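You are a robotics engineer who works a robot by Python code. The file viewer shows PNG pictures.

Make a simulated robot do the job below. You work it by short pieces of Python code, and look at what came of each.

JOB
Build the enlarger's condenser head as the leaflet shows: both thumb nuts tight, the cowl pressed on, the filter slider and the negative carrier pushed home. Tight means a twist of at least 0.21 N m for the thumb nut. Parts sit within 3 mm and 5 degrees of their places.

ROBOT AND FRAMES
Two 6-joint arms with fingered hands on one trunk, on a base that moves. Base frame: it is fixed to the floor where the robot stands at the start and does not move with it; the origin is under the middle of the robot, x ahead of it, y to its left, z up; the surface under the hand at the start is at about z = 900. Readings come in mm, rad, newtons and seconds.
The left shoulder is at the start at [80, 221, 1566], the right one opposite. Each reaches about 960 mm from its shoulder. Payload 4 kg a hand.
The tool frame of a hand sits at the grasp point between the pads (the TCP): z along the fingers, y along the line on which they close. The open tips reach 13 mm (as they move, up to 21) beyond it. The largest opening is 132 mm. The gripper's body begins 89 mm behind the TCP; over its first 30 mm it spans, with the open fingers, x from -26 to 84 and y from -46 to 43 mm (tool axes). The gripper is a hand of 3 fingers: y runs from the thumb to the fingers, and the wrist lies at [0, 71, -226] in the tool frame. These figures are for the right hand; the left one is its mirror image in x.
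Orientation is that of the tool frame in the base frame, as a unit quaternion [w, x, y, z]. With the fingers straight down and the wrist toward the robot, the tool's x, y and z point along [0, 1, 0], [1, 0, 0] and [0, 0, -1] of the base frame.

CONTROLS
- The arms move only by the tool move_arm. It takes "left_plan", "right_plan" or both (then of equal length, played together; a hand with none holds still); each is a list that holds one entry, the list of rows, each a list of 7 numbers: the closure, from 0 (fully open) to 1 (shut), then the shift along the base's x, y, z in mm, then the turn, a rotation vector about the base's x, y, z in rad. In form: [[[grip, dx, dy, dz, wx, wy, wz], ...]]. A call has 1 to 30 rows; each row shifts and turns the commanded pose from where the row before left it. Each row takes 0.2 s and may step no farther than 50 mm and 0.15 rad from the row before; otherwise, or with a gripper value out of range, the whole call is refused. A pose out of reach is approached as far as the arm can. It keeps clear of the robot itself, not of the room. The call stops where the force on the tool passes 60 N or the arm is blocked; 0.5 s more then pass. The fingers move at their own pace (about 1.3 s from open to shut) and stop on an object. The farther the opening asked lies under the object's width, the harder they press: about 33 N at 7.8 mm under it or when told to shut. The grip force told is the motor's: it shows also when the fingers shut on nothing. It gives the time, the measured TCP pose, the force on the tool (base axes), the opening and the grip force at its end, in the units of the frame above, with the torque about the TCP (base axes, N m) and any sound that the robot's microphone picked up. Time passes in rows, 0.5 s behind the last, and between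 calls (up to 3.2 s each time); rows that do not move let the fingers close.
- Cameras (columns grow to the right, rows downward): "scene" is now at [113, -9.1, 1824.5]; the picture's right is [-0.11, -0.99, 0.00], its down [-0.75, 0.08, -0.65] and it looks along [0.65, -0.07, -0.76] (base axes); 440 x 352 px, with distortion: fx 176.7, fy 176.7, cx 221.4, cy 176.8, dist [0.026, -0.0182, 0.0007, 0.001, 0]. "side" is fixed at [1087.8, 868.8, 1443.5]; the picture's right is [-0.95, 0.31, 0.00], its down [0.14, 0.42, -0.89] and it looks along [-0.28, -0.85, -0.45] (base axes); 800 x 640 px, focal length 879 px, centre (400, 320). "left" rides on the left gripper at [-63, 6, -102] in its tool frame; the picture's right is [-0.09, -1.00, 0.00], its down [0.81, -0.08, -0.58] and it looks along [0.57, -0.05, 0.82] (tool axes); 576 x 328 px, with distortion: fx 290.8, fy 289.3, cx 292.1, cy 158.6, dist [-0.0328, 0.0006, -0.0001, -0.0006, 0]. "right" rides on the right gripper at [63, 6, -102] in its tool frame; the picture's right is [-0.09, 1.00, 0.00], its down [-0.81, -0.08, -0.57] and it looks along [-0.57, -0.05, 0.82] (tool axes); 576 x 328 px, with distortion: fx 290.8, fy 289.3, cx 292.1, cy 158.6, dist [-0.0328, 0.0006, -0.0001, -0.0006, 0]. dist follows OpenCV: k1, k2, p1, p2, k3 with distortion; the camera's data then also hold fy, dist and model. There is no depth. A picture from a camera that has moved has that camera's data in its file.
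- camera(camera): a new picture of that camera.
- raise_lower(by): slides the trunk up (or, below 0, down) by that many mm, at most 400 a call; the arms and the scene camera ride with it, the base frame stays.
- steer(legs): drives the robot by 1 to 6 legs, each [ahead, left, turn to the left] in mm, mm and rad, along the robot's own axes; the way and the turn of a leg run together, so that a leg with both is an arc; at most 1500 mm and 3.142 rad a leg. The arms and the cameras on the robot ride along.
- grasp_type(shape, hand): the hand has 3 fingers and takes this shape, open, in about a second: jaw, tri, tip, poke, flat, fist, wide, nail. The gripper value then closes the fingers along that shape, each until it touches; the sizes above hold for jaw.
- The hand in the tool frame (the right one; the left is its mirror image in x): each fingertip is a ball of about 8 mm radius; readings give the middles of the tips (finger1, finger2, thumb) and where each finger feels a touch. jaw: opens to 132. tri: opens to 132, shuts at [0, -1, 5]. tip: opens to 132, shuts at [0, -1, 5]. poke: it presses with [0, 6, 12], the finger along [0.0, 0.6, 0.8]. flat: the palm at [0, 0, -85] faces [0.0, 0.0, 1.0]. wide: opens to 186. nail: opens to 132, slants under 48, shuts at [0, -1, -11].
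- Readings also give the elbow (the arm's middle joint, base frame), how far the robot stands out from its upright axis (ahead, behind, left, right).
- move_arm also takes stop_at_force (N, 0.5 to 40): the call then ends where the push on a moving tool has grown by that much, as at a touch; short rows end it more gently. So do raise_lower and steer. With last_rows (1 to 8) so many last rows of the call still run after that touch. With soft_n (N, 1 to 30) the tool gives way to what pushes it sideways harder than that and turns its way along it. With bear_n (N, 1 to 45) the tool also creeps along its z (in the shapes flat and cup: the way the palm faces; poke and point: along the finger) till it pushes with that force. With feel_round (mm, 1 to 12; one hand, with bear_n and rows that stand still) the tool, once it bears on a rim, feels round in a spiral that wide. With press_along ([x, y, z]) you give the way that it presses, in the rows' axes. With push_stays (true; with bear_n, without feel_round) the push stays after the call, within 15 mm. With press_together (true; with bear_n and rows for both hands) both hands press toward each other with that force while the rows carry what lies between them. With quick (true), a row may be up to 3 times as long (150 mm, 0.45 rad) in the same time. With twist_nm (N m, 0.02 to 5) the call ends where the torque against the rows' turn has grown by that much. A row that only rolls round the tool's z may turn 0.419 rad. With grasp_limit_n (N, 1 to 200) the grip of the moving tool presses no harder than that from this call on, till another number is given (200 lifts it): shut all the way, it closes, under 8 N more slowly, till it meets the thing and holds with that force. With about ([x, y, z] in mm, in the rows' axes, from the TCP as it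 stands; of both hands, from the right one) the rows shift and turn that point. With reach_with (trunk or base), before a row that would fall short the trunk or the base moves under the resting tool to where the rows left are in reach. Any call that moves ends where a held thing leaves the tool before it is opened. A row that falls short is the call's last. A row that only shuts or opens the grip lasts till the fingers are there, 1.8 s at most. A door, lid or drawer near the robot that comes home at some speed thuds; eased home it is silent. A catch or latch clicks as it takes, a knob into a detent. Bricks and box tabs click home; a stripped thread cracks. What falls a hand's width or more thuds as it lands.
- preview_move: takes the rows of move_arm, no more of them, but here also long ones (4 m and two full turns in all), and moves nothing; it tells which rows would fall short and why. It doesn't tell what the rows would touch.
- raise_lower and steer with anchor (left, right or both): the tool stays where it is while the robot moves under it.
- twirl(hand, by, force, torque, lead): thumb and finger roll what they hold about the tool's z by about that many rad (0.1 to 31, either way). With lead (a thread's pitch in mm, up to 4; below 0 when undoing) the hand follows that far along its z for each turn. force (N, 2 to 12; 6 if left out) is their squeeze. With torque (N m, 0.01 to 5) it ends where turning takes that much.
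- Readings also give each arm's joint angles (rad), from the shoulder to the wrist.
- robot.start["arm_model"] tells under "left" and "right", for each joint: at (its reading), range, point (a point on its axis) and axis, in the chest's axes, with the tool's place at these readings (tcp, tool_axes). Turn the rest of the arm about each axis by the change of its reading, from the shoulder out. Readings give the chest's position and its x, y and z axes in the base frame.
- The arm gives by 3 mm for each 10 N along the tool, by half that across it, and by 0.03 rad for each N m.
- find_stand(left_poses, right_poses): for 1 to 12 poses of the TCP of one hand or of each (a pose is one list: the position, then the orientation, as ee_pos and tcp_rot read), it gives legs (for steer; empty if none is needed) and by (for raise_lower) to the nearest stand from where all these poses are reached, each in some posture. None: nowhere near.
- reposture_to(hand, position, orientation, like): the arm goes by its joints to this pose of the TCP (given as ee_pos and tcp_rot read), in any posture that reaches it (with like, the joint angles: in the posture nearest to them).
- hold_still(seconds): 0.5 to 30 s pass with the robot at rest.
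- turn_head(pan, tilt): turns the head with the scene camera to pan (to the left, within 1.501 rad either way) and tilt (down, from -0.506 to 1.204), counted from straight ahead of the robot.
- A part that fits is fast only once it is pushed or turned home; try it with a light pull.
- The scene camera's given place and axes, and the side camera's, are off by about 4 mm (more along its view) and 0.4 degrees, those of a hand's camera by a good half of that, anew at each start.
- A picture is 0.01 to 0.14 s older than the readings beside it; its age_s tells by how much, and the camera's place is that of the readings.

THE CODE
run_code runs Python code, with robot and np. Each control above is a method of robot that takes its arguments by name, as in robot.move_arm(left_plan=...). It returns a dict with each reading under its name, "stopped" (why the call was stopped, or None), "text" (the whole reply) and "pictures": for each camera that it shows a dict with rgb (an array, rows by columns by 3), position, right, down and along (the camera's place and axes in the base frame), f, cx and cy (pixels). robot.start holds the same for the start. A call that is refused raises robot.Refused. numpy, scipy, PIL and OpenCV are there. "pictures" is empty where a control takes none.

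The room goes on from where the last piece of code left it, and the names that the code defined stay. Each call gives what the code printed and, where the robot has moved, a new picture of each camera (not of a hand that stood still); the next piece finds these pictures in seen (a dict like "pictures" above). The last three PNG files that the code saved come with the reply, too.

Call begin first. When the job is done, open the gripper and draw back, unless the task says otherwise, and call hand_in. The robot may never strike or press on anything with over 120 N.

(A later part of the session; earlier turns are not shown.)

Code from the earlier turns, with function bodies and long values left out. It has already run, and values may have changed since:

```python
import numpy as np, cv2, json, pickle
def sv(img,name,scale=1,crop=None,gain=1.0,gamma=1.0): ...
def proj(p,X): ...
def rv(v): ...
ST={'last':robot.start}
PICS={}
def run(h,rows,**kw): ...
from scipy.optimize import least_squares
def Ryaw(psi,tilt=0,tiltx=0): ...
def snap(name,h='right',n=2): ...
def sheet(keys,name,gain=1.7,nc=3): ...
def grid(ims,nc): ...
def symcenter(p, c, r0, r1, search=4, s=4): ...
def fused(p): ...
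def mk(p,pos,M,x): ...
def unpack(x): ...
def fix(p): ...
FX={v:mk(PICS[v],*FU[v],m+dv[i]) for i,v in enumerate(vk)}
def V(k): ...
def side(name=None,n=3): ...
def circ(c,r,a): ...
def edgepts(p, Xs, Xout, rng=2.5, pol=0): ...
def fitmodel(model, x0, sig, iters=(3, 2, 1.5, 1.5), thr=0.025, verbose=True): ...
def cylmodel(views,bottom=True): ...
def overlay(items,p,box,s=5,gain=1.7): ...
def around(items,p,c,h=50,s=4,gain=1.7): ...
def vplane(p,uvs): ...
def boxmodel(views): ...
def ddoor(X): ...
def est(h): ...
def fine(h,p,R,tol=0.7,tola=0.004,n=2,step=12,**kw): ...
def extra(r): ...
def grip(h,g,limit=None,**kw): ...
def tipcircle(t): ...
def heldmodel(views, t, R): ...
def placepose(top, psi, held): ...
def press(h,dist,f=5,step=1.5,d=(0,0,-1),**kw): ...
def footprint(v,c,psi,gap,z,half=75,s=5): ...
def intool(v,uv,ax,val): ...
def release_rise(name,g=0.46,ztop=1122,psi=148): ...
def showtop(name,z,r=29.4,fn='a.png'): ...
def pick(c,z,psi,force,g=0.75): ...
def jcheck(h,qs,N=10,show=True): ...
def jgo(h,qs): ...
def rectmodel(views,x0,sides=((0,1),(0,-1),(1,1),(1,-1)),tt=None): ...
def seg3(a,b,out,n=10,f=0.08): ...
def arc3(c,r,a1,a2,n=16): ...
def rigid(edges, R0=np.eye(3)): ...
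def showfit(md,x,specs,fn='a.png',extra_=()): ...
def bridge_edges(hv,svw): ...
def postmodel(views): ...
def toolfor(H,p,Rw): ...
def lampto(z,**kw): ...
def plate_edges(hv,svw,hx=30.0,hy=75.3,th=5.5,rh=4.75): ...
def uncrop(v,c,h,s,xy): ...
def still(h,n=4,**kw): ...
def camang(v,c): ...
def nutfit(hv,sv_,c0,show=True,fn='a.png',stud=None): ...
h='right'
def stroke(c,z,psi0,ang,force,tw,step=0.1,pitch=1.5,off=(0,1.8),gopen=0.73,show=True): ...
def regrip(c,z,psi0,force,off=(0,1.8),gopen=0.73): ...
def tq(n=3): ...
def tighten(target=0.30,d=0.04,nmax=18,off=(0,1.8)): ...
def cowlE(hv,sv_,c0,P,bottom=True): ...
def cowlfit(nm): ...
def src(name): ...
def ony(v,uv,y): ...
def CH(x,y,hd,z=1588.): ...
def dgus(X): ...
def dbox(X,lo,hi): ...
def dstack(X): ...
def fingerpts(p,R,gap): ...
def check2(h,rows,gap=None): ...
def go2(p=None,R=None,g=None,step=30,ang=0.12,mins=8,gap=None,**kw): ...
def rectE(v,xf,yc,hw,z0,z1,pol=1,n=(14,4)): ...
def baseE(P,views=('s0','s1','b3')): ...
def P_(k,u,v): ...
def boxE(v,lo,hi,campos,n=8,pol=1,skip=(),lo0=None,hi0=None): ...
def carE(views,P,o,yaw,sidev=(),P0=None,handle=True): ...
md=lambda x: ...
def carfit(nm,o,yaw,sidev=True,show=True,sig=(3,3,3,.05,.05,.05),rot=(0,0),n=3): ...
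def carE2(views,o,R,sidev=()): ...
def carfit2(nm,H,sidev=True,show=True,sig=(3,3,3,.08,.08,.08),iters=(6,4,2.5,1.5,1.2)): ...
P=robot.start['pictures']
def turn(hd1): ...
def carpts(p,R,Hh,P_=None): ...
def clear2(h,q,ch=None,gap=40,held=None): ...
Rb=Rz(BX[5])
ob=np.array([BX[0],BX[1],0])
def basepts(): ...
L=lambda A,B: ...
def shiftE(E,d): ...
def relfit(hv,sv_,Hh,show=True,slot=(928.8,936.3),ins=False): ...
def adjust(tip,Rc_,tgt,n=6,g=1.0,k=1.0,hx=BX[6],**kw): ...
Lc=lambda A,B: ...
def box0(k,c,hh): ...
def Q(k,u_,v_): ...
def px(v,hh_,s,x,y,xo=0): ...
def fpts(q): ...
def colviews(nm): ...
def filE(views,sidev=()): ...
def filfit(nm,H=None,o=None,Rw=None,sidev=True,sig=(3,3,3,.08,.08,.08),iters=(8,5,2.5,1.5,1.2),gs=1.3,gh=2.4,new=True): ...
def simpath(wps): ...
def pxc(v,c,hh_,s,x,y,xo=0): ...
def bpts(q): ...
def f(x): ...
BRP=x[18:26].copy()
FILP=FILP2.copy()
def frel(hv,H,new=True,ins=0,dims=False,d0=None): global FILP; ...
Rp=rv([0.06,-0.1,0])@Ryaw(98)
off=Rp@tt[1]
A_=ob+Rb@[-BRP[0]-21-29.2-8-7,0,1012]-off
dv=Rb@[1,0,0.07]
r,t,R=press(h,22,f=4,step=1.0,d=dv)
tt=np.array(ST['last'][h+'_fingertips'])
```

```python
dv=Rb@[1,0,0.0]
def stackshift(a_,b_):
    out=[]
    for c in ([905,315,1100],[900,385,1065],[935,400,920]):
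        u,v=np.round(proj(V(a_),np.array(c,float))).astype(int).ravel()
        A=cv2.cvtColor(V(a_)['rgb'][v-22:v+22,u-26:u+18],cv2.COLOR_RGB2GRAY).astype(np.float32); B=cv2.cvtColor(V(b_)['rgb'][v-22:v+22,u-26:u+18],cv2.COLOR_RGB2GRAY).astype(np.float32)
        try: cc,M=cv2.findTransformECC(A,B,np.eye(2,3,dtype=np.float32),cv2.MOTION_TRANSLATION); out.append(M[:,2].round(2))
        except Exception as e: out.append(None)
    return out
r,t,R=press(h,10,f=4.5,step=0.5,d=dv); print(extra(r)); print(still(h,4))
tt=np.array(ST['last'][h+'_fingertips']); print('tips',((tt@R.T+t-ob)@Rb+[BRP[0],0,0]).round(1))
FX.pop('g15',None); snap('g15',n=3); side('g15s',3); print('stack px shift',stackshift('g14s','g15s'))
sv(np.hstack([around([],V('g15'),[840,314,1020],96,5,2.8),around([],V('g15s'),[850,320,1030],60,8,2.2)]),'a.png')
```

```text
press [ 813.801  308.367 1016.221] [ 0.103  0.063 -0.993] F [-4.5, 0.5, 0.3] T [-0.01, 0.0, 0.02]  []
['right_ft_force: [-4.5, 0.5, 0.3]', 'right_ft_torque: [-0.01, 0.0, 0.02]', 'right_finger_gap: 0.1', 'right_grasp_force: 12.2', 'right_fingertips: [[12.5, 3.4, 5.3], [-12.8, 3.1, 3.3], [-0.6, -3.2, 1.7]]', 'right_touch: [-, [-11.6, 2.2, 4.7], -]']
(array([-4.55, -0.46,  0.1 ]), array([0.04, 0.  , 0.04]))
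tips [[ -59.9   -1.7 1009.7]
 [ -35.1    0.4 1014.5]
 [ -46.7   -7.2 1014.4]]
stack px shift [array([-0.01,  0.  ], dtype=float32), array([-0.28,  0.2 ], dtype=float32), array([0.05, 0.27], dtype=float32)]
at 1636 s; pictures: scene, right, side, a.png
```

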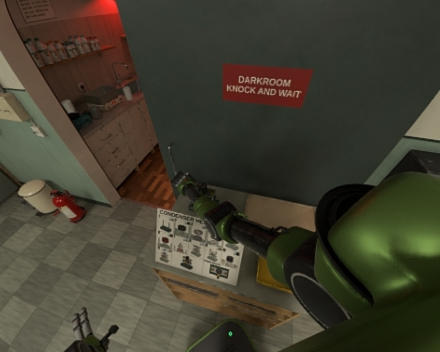

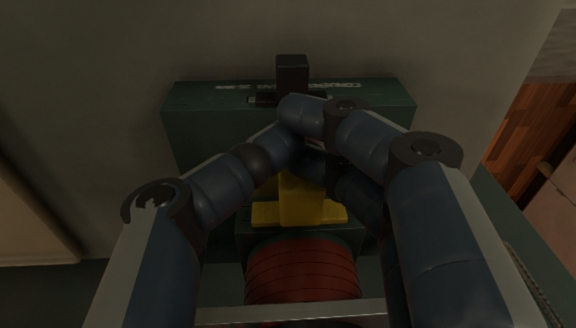

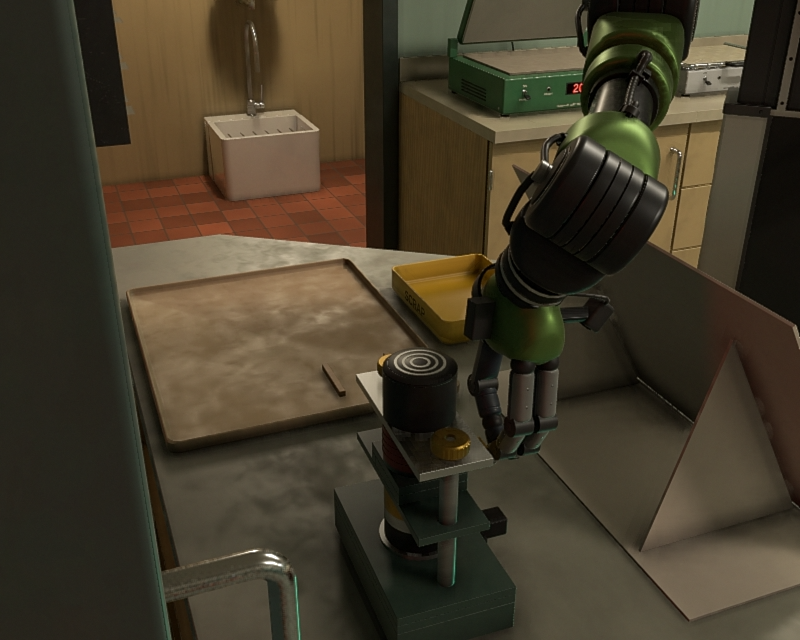

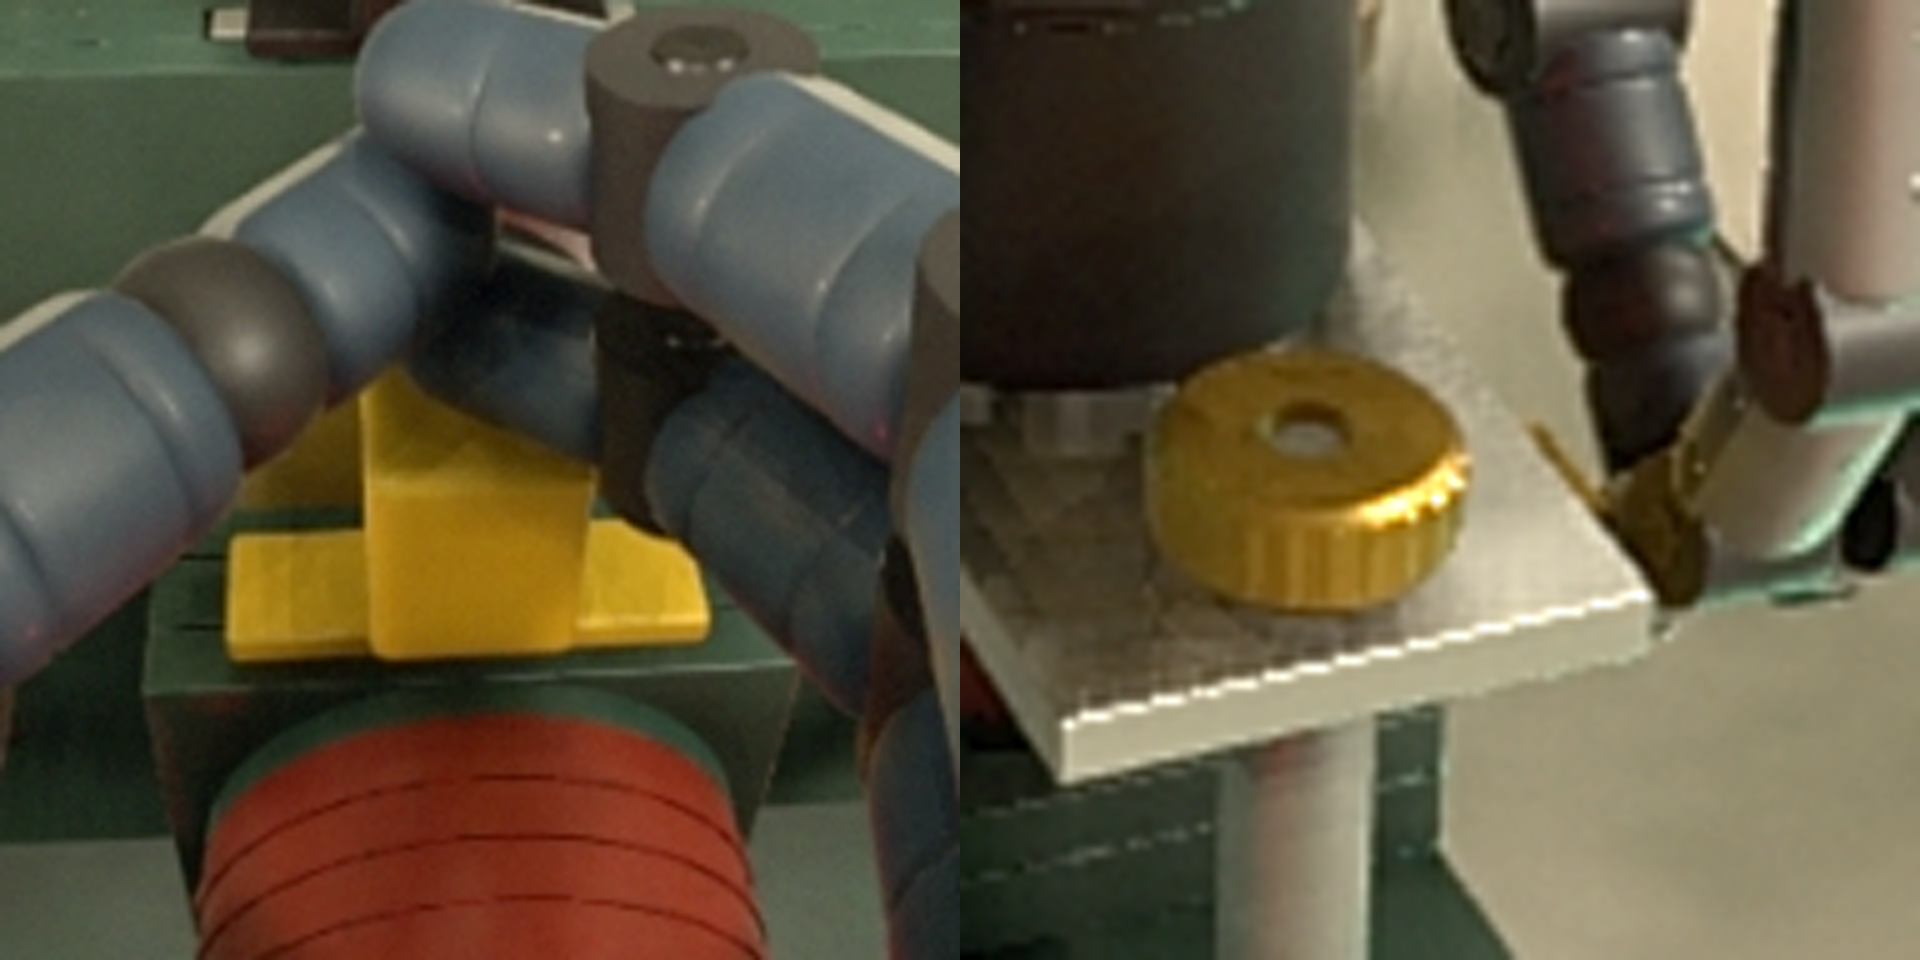

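```python
for k in range(3):
    r,t,R=press(h,1.0,f=3,step=0.5,d=dv); F,T=still(h,4); side('g16s',3)
    print(F,stackshift('g14s','g16s'),[l for l in extra(r) if 'hear' in l or 'sound' in l])
    if F[0]<-7.5: break
r=run(h,[[1,*map(float,-dv*2.5),0,0,0]]*8+[[1,0,0,0,0,0,0]]*2); print(extra(r))
FX.pop('g17',None); snap('g17',n=4); side('g17s',4); print('stack px shift',stackshift('g14s','g17s'))
sv(np.hstack([around([],V('g17'),[850,314,1015],60,8,2.8),around([],V('g17s'),[850,320,1030],60,8,2.2)]),'a.png')
```

```text
press [ 813.977  307.943 1016.355] [ 0.102  0.063 -0.993] F [-5.3, 0.5, -0.7] T [0.01, 0.02, 0.03]  []
[-5.42 -0.01  0.1 ] [array([-0.04,  0.01], dtype=float32), array([-0.03,  0.05], dtype=float32), array([0.01, 0.04], dtype=float32)] []
press [ 814.386  308.172 1016.183] [ 0.101  0.063 -0.993] F [-7.5, 0.0, -1.2] T [-0.02, 0.03, 0.0]  []
[-7.41 -0.57 -0.03] [array([-0.03,  0.02], dtype=float32), array([-0.25,  0.19], dtype=float32), array([0.05, 0.27], dtype=float32)] []
press [ 814.416  308.306 1016.167] [ 0.101  0.063 -0.993] F [-8.9, -1.2, 0.5] T [-0.04, 0.03, 0.03]  []
[-8.1 -0.8 -0.2] [array([-0.06,  0.02], dtype=float32), array([-0.01,  0.03], dtype=float32), array([0.09, 0.33], dtype=float32)] []
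['right_ft_force: [-0.2, 0.1, 0.6]', 'right_mean force: [-0.32, 0.08, -0.09]', 'right_ft_torque: [0.05, 0.0, 0.02]', 'right_finger_gap: 0.1', 'right_grasp_force: 11.7', 'right_fingertips: [[12.5, 3.4, 5.3], [-12.8, 3.1, 3.3], [-0.6, -3.2, 1.7]]']
stack px shift [array([-0.02, -0.01], dtype=float32), array([-0.24,  0.2 ], dtype=float32), array([-0.  ,  0.03], dtype=float32)]
at 1642 s; pictures: scene, right, side, a.png
```

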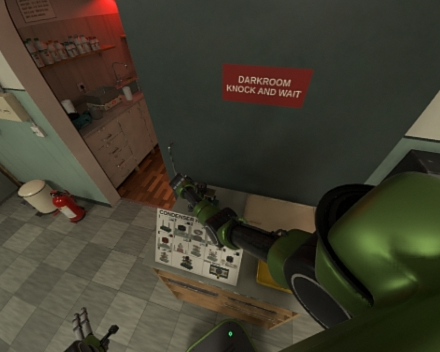

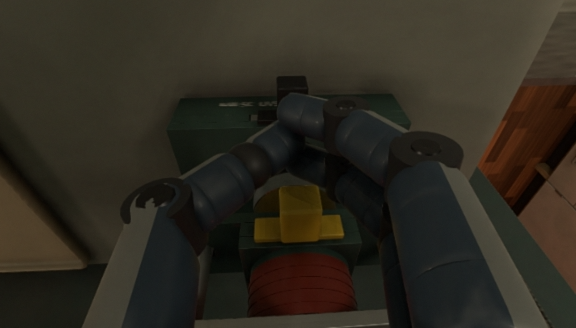

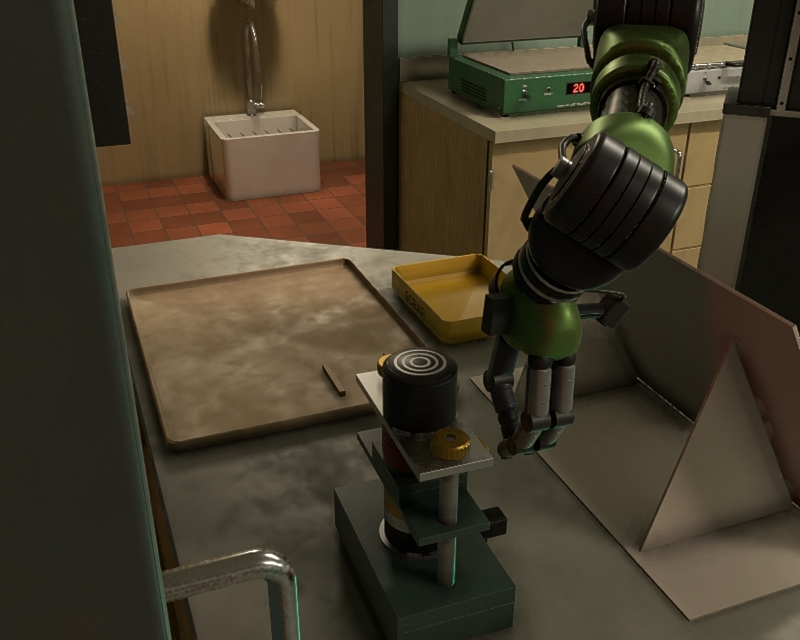

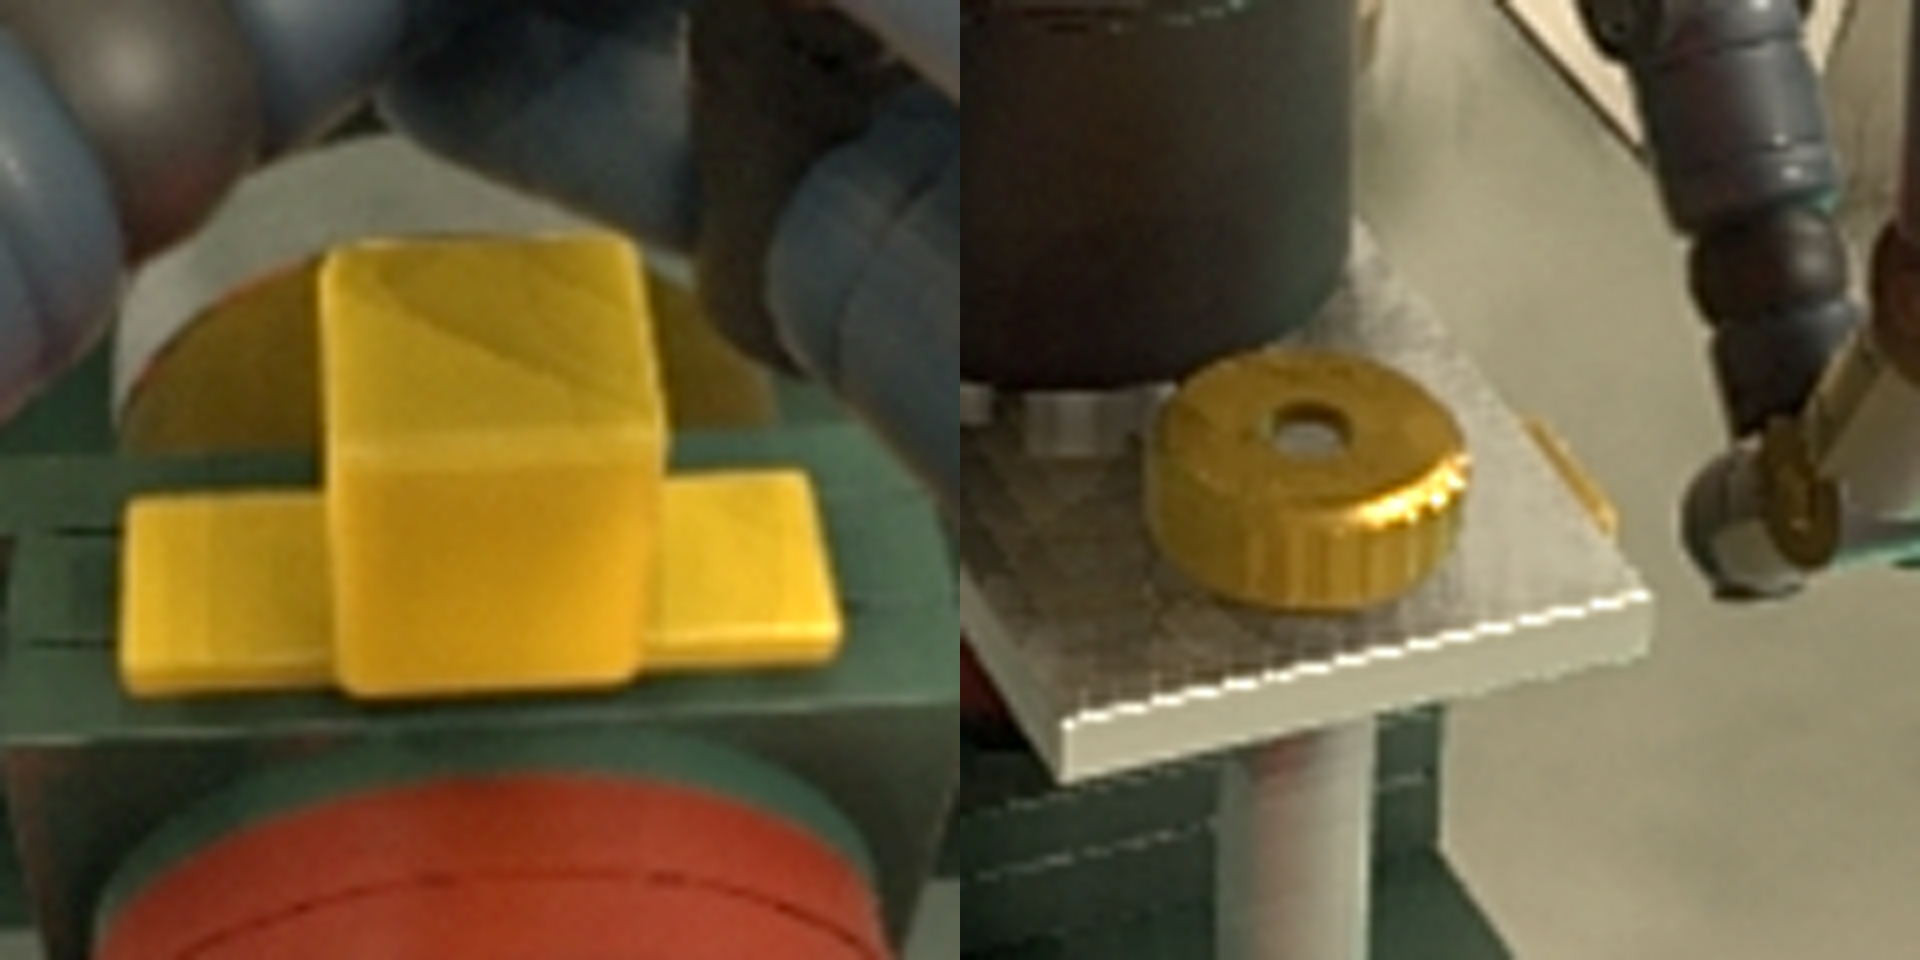

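```python
def shiftat(a_,b_,c,hh_=14):
    u,v=np.round(proj(V(a_),np.array(c,float))).astype(int).ravel()
    A=cv2.cvtColor(V(a_)['rgb'][v-hh_:v+hh_,u-hh_:u+hh_],cv2.COLOR_RGB2GRAY).astype(np.float32); B=cv2.cvtColor(V(b_)['rgb'][v-hh_:v+hh_,u-hh_:u+hh_],cv2.COLOR_RGB2GRAY).astype(np.float32)
    return cv2.findTransformECC(A,B,np.eye(2,3,dtype=np.float32),cv2.MOTION_TRANSLATION)[1][:,2].round(2)
for k,c in dict(bridge_far=ob+Rb@[28.6,-75,1005],bridge_near=ob+Rb@[28.6,75,1005],bridge_front=ob+Rb@[-28.6,60,1007],plate=ob+Rb@[28.6,75,1063],ring=ob+Rb@[25,5,950]).items(): print(k,shiftat('g14s','g17s',c))
t,R=est(h)
go2([786,295,1048],Rp,g=1.0,step=8,gap=10,stop_at_force=4)
p1,R1=PICS['s1']['tcp']
r=go2([792,250,1050],R1,g=0.35,step=10,ang=0.07)
FX.pop('v0',None); snap('v0',n=5); side('v0s',4)
sv(np.hstack([around([],V('v0'),[850,314,1015],60,8,3.0),around([],V('v0'),[835,314,935],48,10,3.6)]),'a.png')
```

```text
bridge_far [-1.1   0.13]
bridge_near [-1.46  0.18]
bridge_front [-1.36  0.33]
plate [-0.16  0.16]
ring [-0.05  0.09]
{'leaf': 22, 'gus': 82, 'stack': 33, 'door': 276, 'jm': np.float64(0.01), 'err': np.float64(0.0)}
right t 1644.2 pos [ 784.5  295.2 1047.5] z [ 0.101  0.065 -0.993] y [-0.148  0.988  0.05 ] F [0.1, -0.1, 0.3] T [-0.02, -0.01, 0.0] gap 0.1 gf 12.3 stop None {}
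{'leaf': 21, 'gus': 93, 'stack': 43, 'door': 276, 'jm': np.float64(0.03), 'err': np.float64(0.0)}
right t 1646.1 pos [ 793.1  249.4 1050.4] z [ 0.175  0.113 -0.978] y [-0.569  0.822 -0.007] F [0.3, 0.1, -0.5] T [0.03, 0.01, -0.04] gap 86.6 gf 0.1 stop None {}
at 1646 s; pictures: scene, right, side, a.png
```

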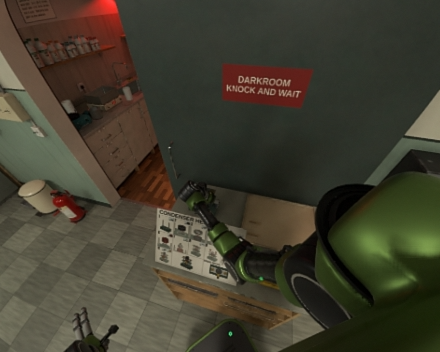

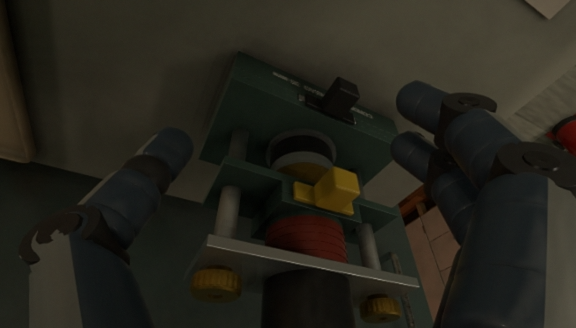

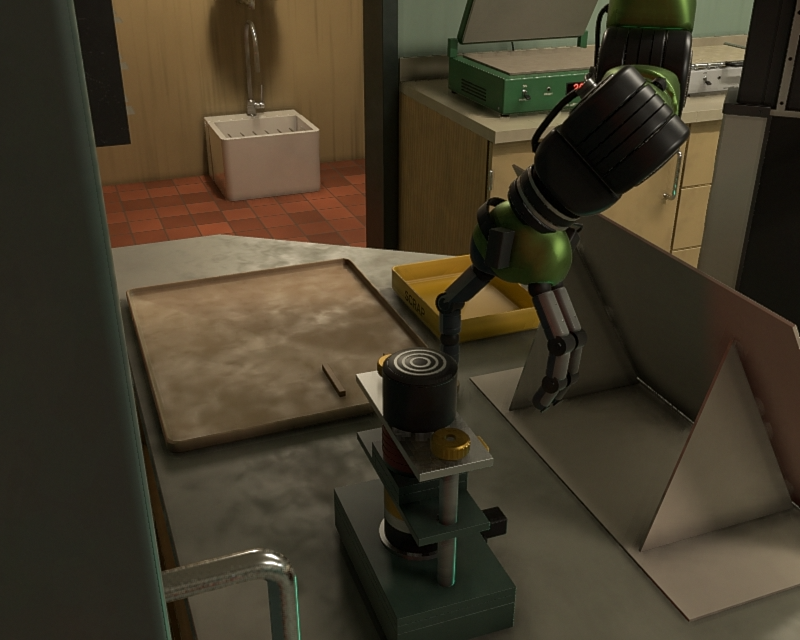

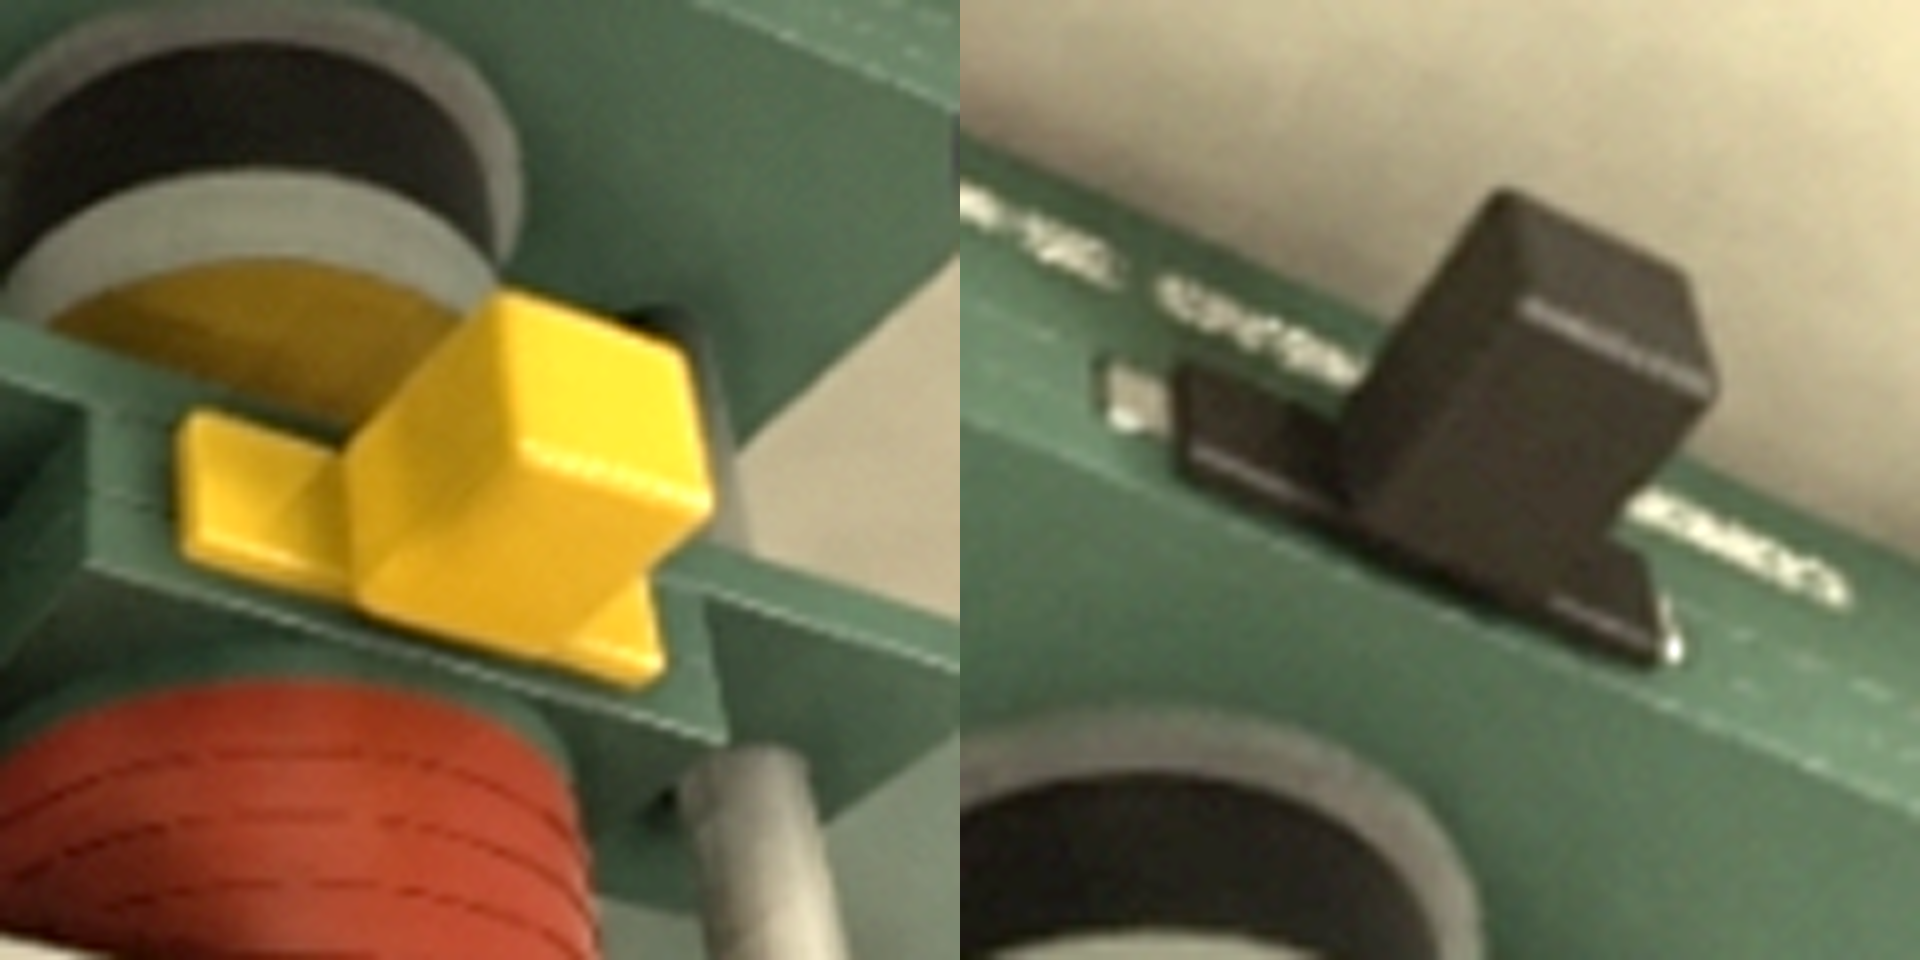

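```python
cc=[850,314,1015]
sv(np.hstack([around([],V('g17'),cc,120,4,2.8),around([],V('v0'),cc,120,4,3.0)]),'a.png')
oB=[('v0',k,pxc('v0',cc,60,8,*p)) for k,p in dict(h0=(87,565),h1=(724,745),h0b=(88,402),h1b=(707,590)).items()]
oF=[('v0',k,pxc('v0',cc,60,8,*p)) for k,p in dict(i=(183,567),j=(198,545),jb=(198,405),g=(640,692),hh=(668,665),n=(515,445),m=(716,505),nb=(503,285),mb=(686,345)).items()]
def f(x):
    D=fpts(FILP); B=bpts(BRP); R=rv(x[3:6])@Rb; o=ob+Rb@[-BRP[0]+x[0],x[1],x[2]]
    return np.r_[np.concatenate([proj(V(v),Rb@np.array(B[k])+ob+x[6:9]).ravel()-uv for v,k,uv in oB]+[proj(V(v),R@np.array(D[k])+o+x[6:9]).ravel()-uv for v,k,uv in oF])/0.4,x[6:9]/1.5,x[3:6]/0.01,x[1]/0.4,(x[2]-1015.3)/0.4]
s=least_squares(f,[0,0,1015.3,0,0,0,0,0,0],loss='soft_l1'); print('flange front vs face (x,y,z), rot, view offset',s.x.round(2)); print(np.abs(s.fun).round(1))
side('v0s',6)
sv(around([],V('v0s'),[890,330,1010],160,6,2.4),'b.png')
```

```text
flange front vs face (x,y,z), rot, view offset [   0.2    -0.03 1015.36   -0.01    0.01    0.     -0.17   -0.2     1.98]
[0.2 0.3 1.6 0.2 0.2 0.3 2.5 0.3 0.6 1.8 0.9 1.7 0.4 3.5 1.  1.3 0.5 1.3 0.4 1.3 0.7 0.2 2.9 1.7 0.  3.4 0.1 0.1 1.3 1.  0.5 0.3 0.1 0.2]
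at 1646 s; pictures: a.png, b.png
```

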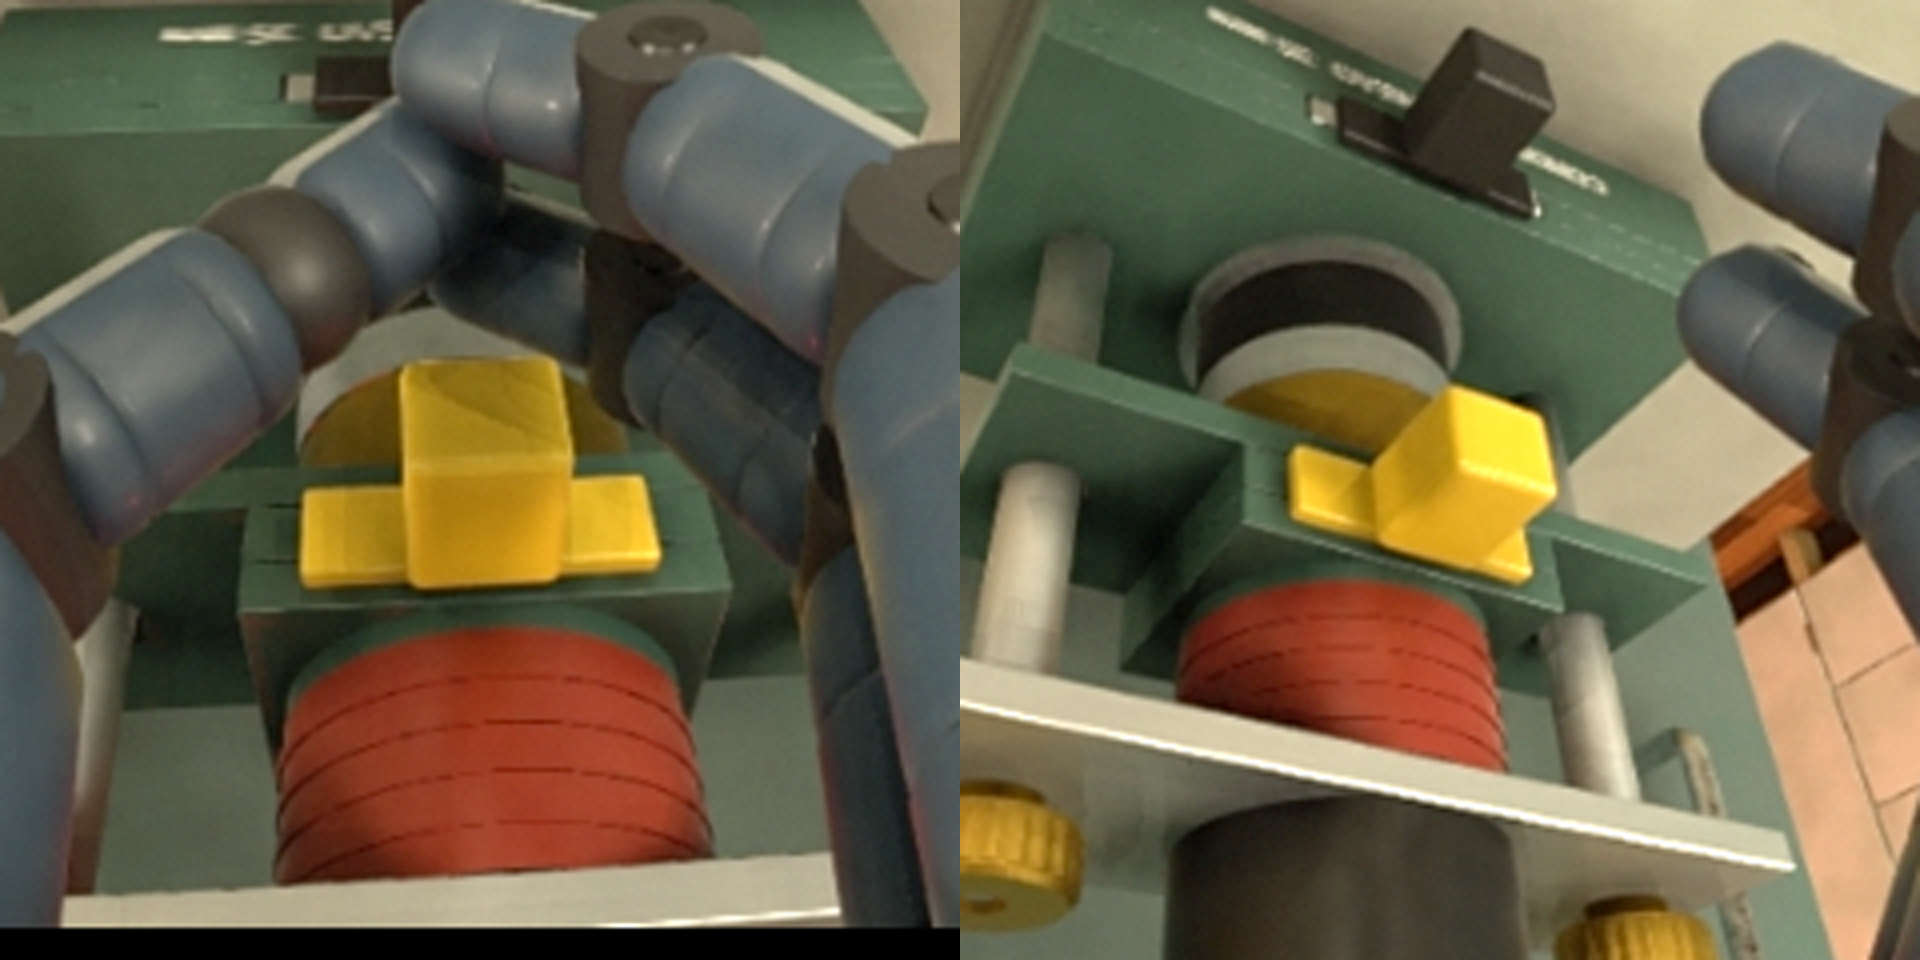

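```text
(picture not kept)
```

```python
WP=[([795,160,1065],Ryaw(126)),([860,60,1085],Ryaw(122)),([870,-70,1080],Ryaw(105)),([850,-190,1050],Ryaw(80))]
simpath(WP)
for i,(p1,R1) in enumerate(WP):
    r=go2(p1,R1,g=0.35 if i<2 else 0.0,step=20,ang=0.08)
    if r is None or r['stopped']: print('halt'); break
print([k for k in PICS.keys()][:60])
side('ends',5); sc=robot.camera(camera='scene')['pictures']['scene']['rgb']
sv(np.hstack([np.clip(P['side']['rgb']*1.5,0,255).astype(np.uint8),np.clip(PICS['ends']['rgb']*1.5,0,255).astype(np.uint8)]),'a.png')
sv(cv2.resize(np.clip(sc[160:310,130:310]*1.5,0,255).astype(np.uint8),None,fx=7,fy=7,interpolation=cv2.INTER_CUBIC),'b.png')
```

```text
[ 795  160 1065] {'leaf': 30, 'gus': 93, 'stack': 54, 'door': 273} 0.12 0.0
[ 860   60 1085] {'leaf': 48, 'gus': 101, 'stack': 81, 'door': 214} 0.12 0.0
[ 870  -70 1080] {'leaf': 48, 'gus': 131, 'stack': 152, 'door': 211} 0.15 0.0
[ 850 -190 1050] {'leaf': 66, 'gus': 171, 'stack': 277, 'door': 211} 0.1 0.0
{'leaf': 30, 'gus': 93, 'stack': 55, 'door': 270, 'jm': np.float64(0.12), 'err': np.float64(0.0)}
right t 1647.6 pos [ 796.   158.  1064.2] z [-0.003  0.003 -1.   ] y [-0.586  0.81   0.004] F [-0.4, -0.9, -0.8] T [0.01, 0.0, 0.04] gap 86.6 gf 0.1 stop None {}
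{'leaf': 48, 'gus': 102, 'stack': 80, 'door': 214, 'jm': np.float64(0.13), 'err': np.float64(0.0)}
right t 1649.2 pos [ 861.5   61.4 1085.2] z [-0.001  0.002 -1.   ] y [-0.529  0.849  0.002] F [-0.4, -0.8, -0.2] T [0.0, 0.01, 0.0] gap 86.6 gf 0.1 stop None {}
{'leaf': 48, 'gus': 132, 'stack': 109, 'door': 205, 'jm': np.float64(0.15), 'err': np.float64(0.0)}
right t 1651.2 pos [ 868.4  -71.1 1080.1] z [-0.003 -0.006 -1.   ] y [-0.26   0.966 -0.005] F [-0.6, -0.5, -0.3] T [0.02, 0.04, 0.01] gap 131.7 gf 0.0 stop None {}
{'leaf': 66, 'gus': 171, 'stack': 222, 'door': 211, 'jm': np.float64(0.1), 'err': np.float64(0.0)}
right t 1653.3 pos [ 849.6 -189.3 1051.7] z [ 0.001  0.006 -1.   ] y [0.173 0.985 0.006] F [0.2, -0.4, 0.0] T [0.01, -0.02, 0.02] gap 131.7 gf 0.1 stop None {}
['L1', 'leaf0', 'leaf1', 'leaf2', 'leaf3', 'leaf4', 'leaf5', 'S1', 'R0', 'c0', 'c1', 'c2', 'c3', 'c4', 'c5', 'c6', 'c7', 'c8', 'd0', 'd1', 'd2', 'd3', 'd4', 'd5', 'd6', 'b0', 'sb0', 'b1', 'sb1', 'b2', 'sb2', 'b3', 'sb3', 'side0', 'k0', 'k1', 'h0', 'sh0', 'h1', 'sh1', 'sh2', 'k2', 'sk2', 'k3', 'sk3', 'h2', 'h3', 'sh3', 'k4', 'sk4', 'k5', 'sk5', 'h4', 'sh4', 'k6', 'sk6', 'g0', 'g1', 'g2', 'g3']
at 1653 s; pictures: scene, right, side, a.png, b.png
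```

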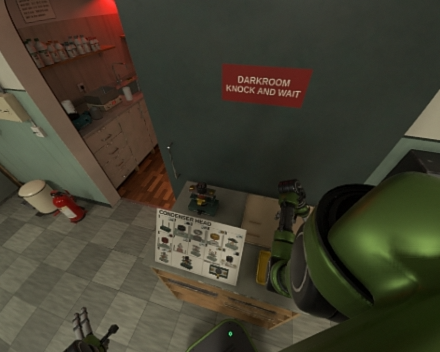

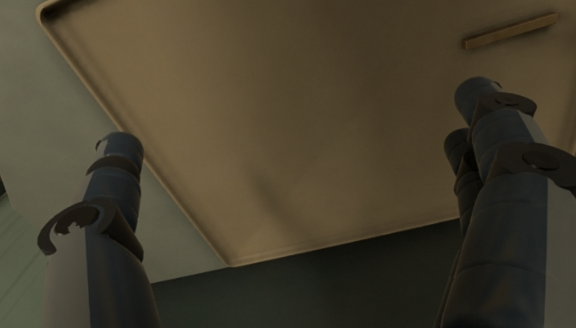

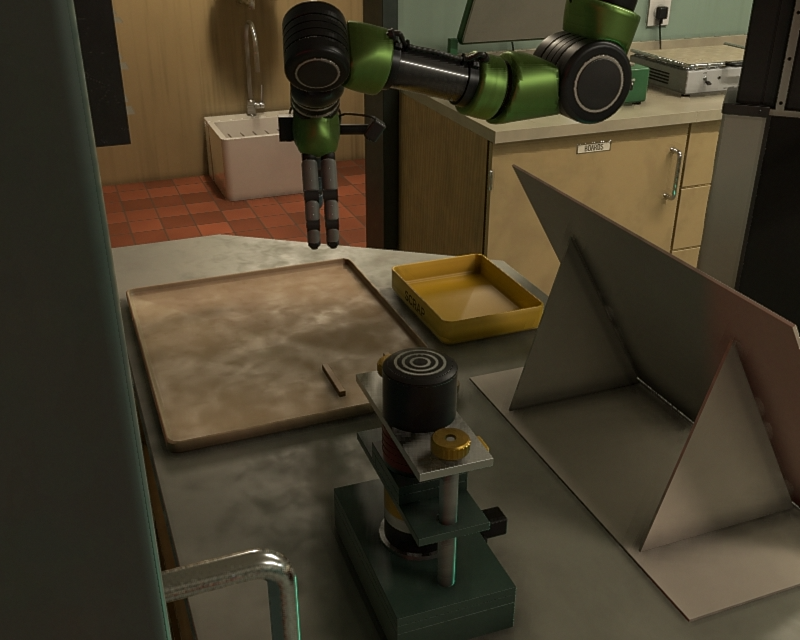

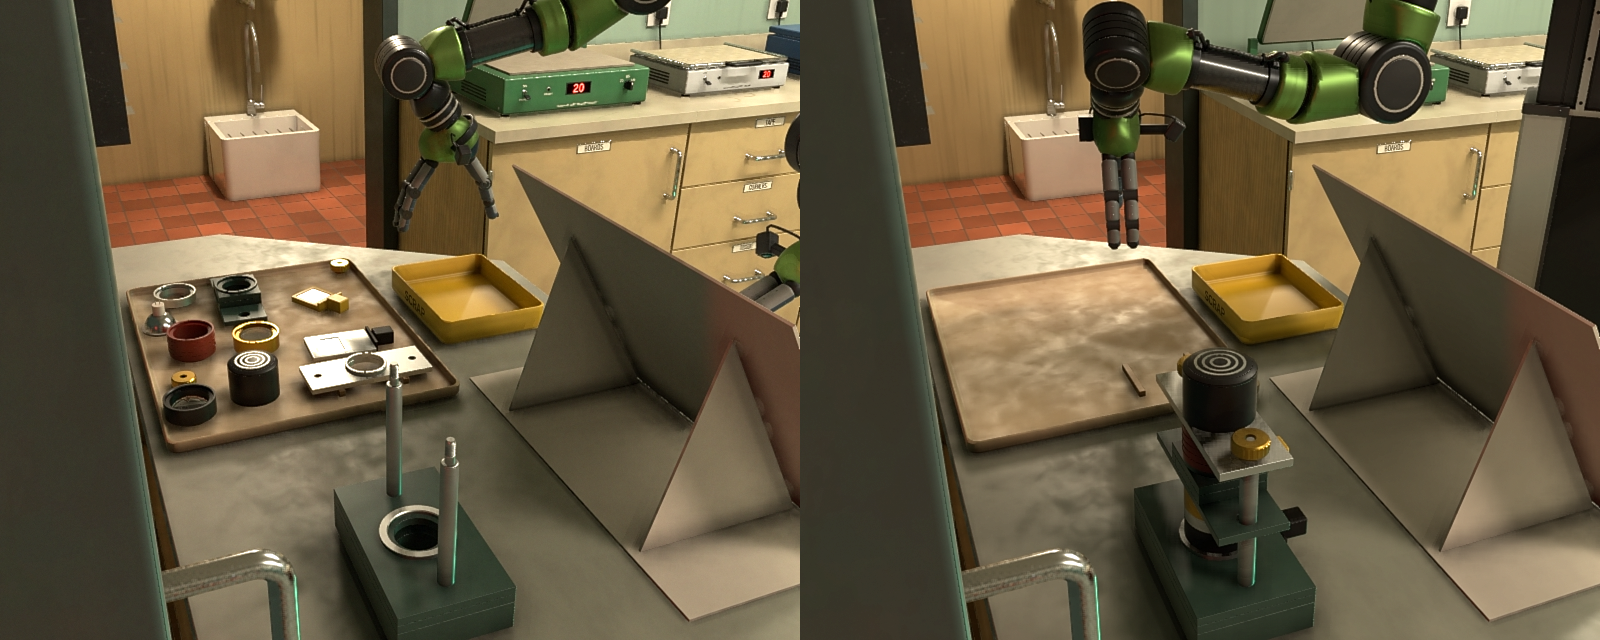

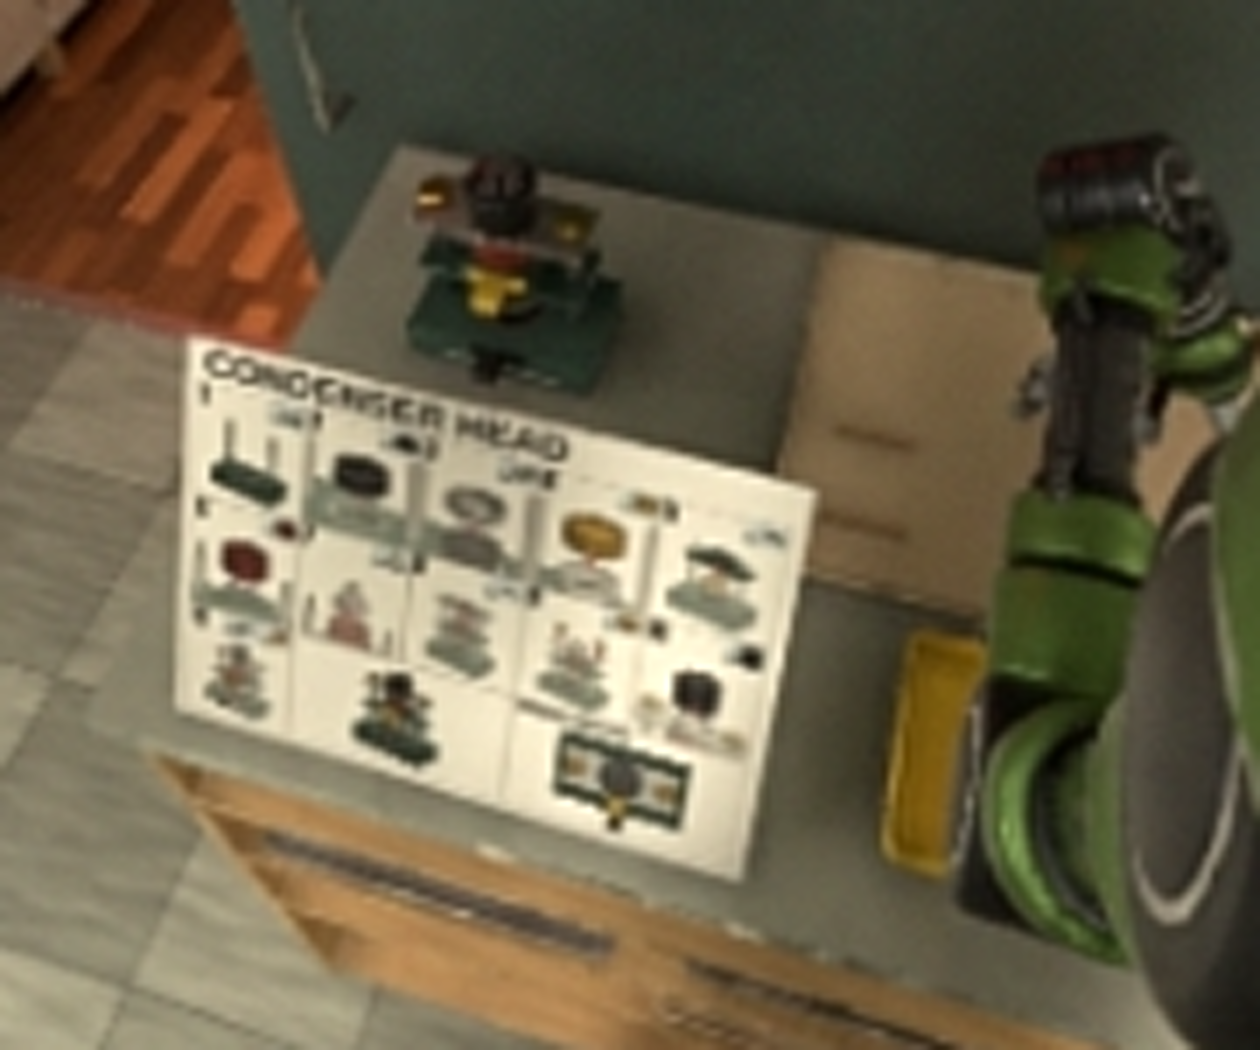

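Request:
hand_in()

```text
Handed in.
```

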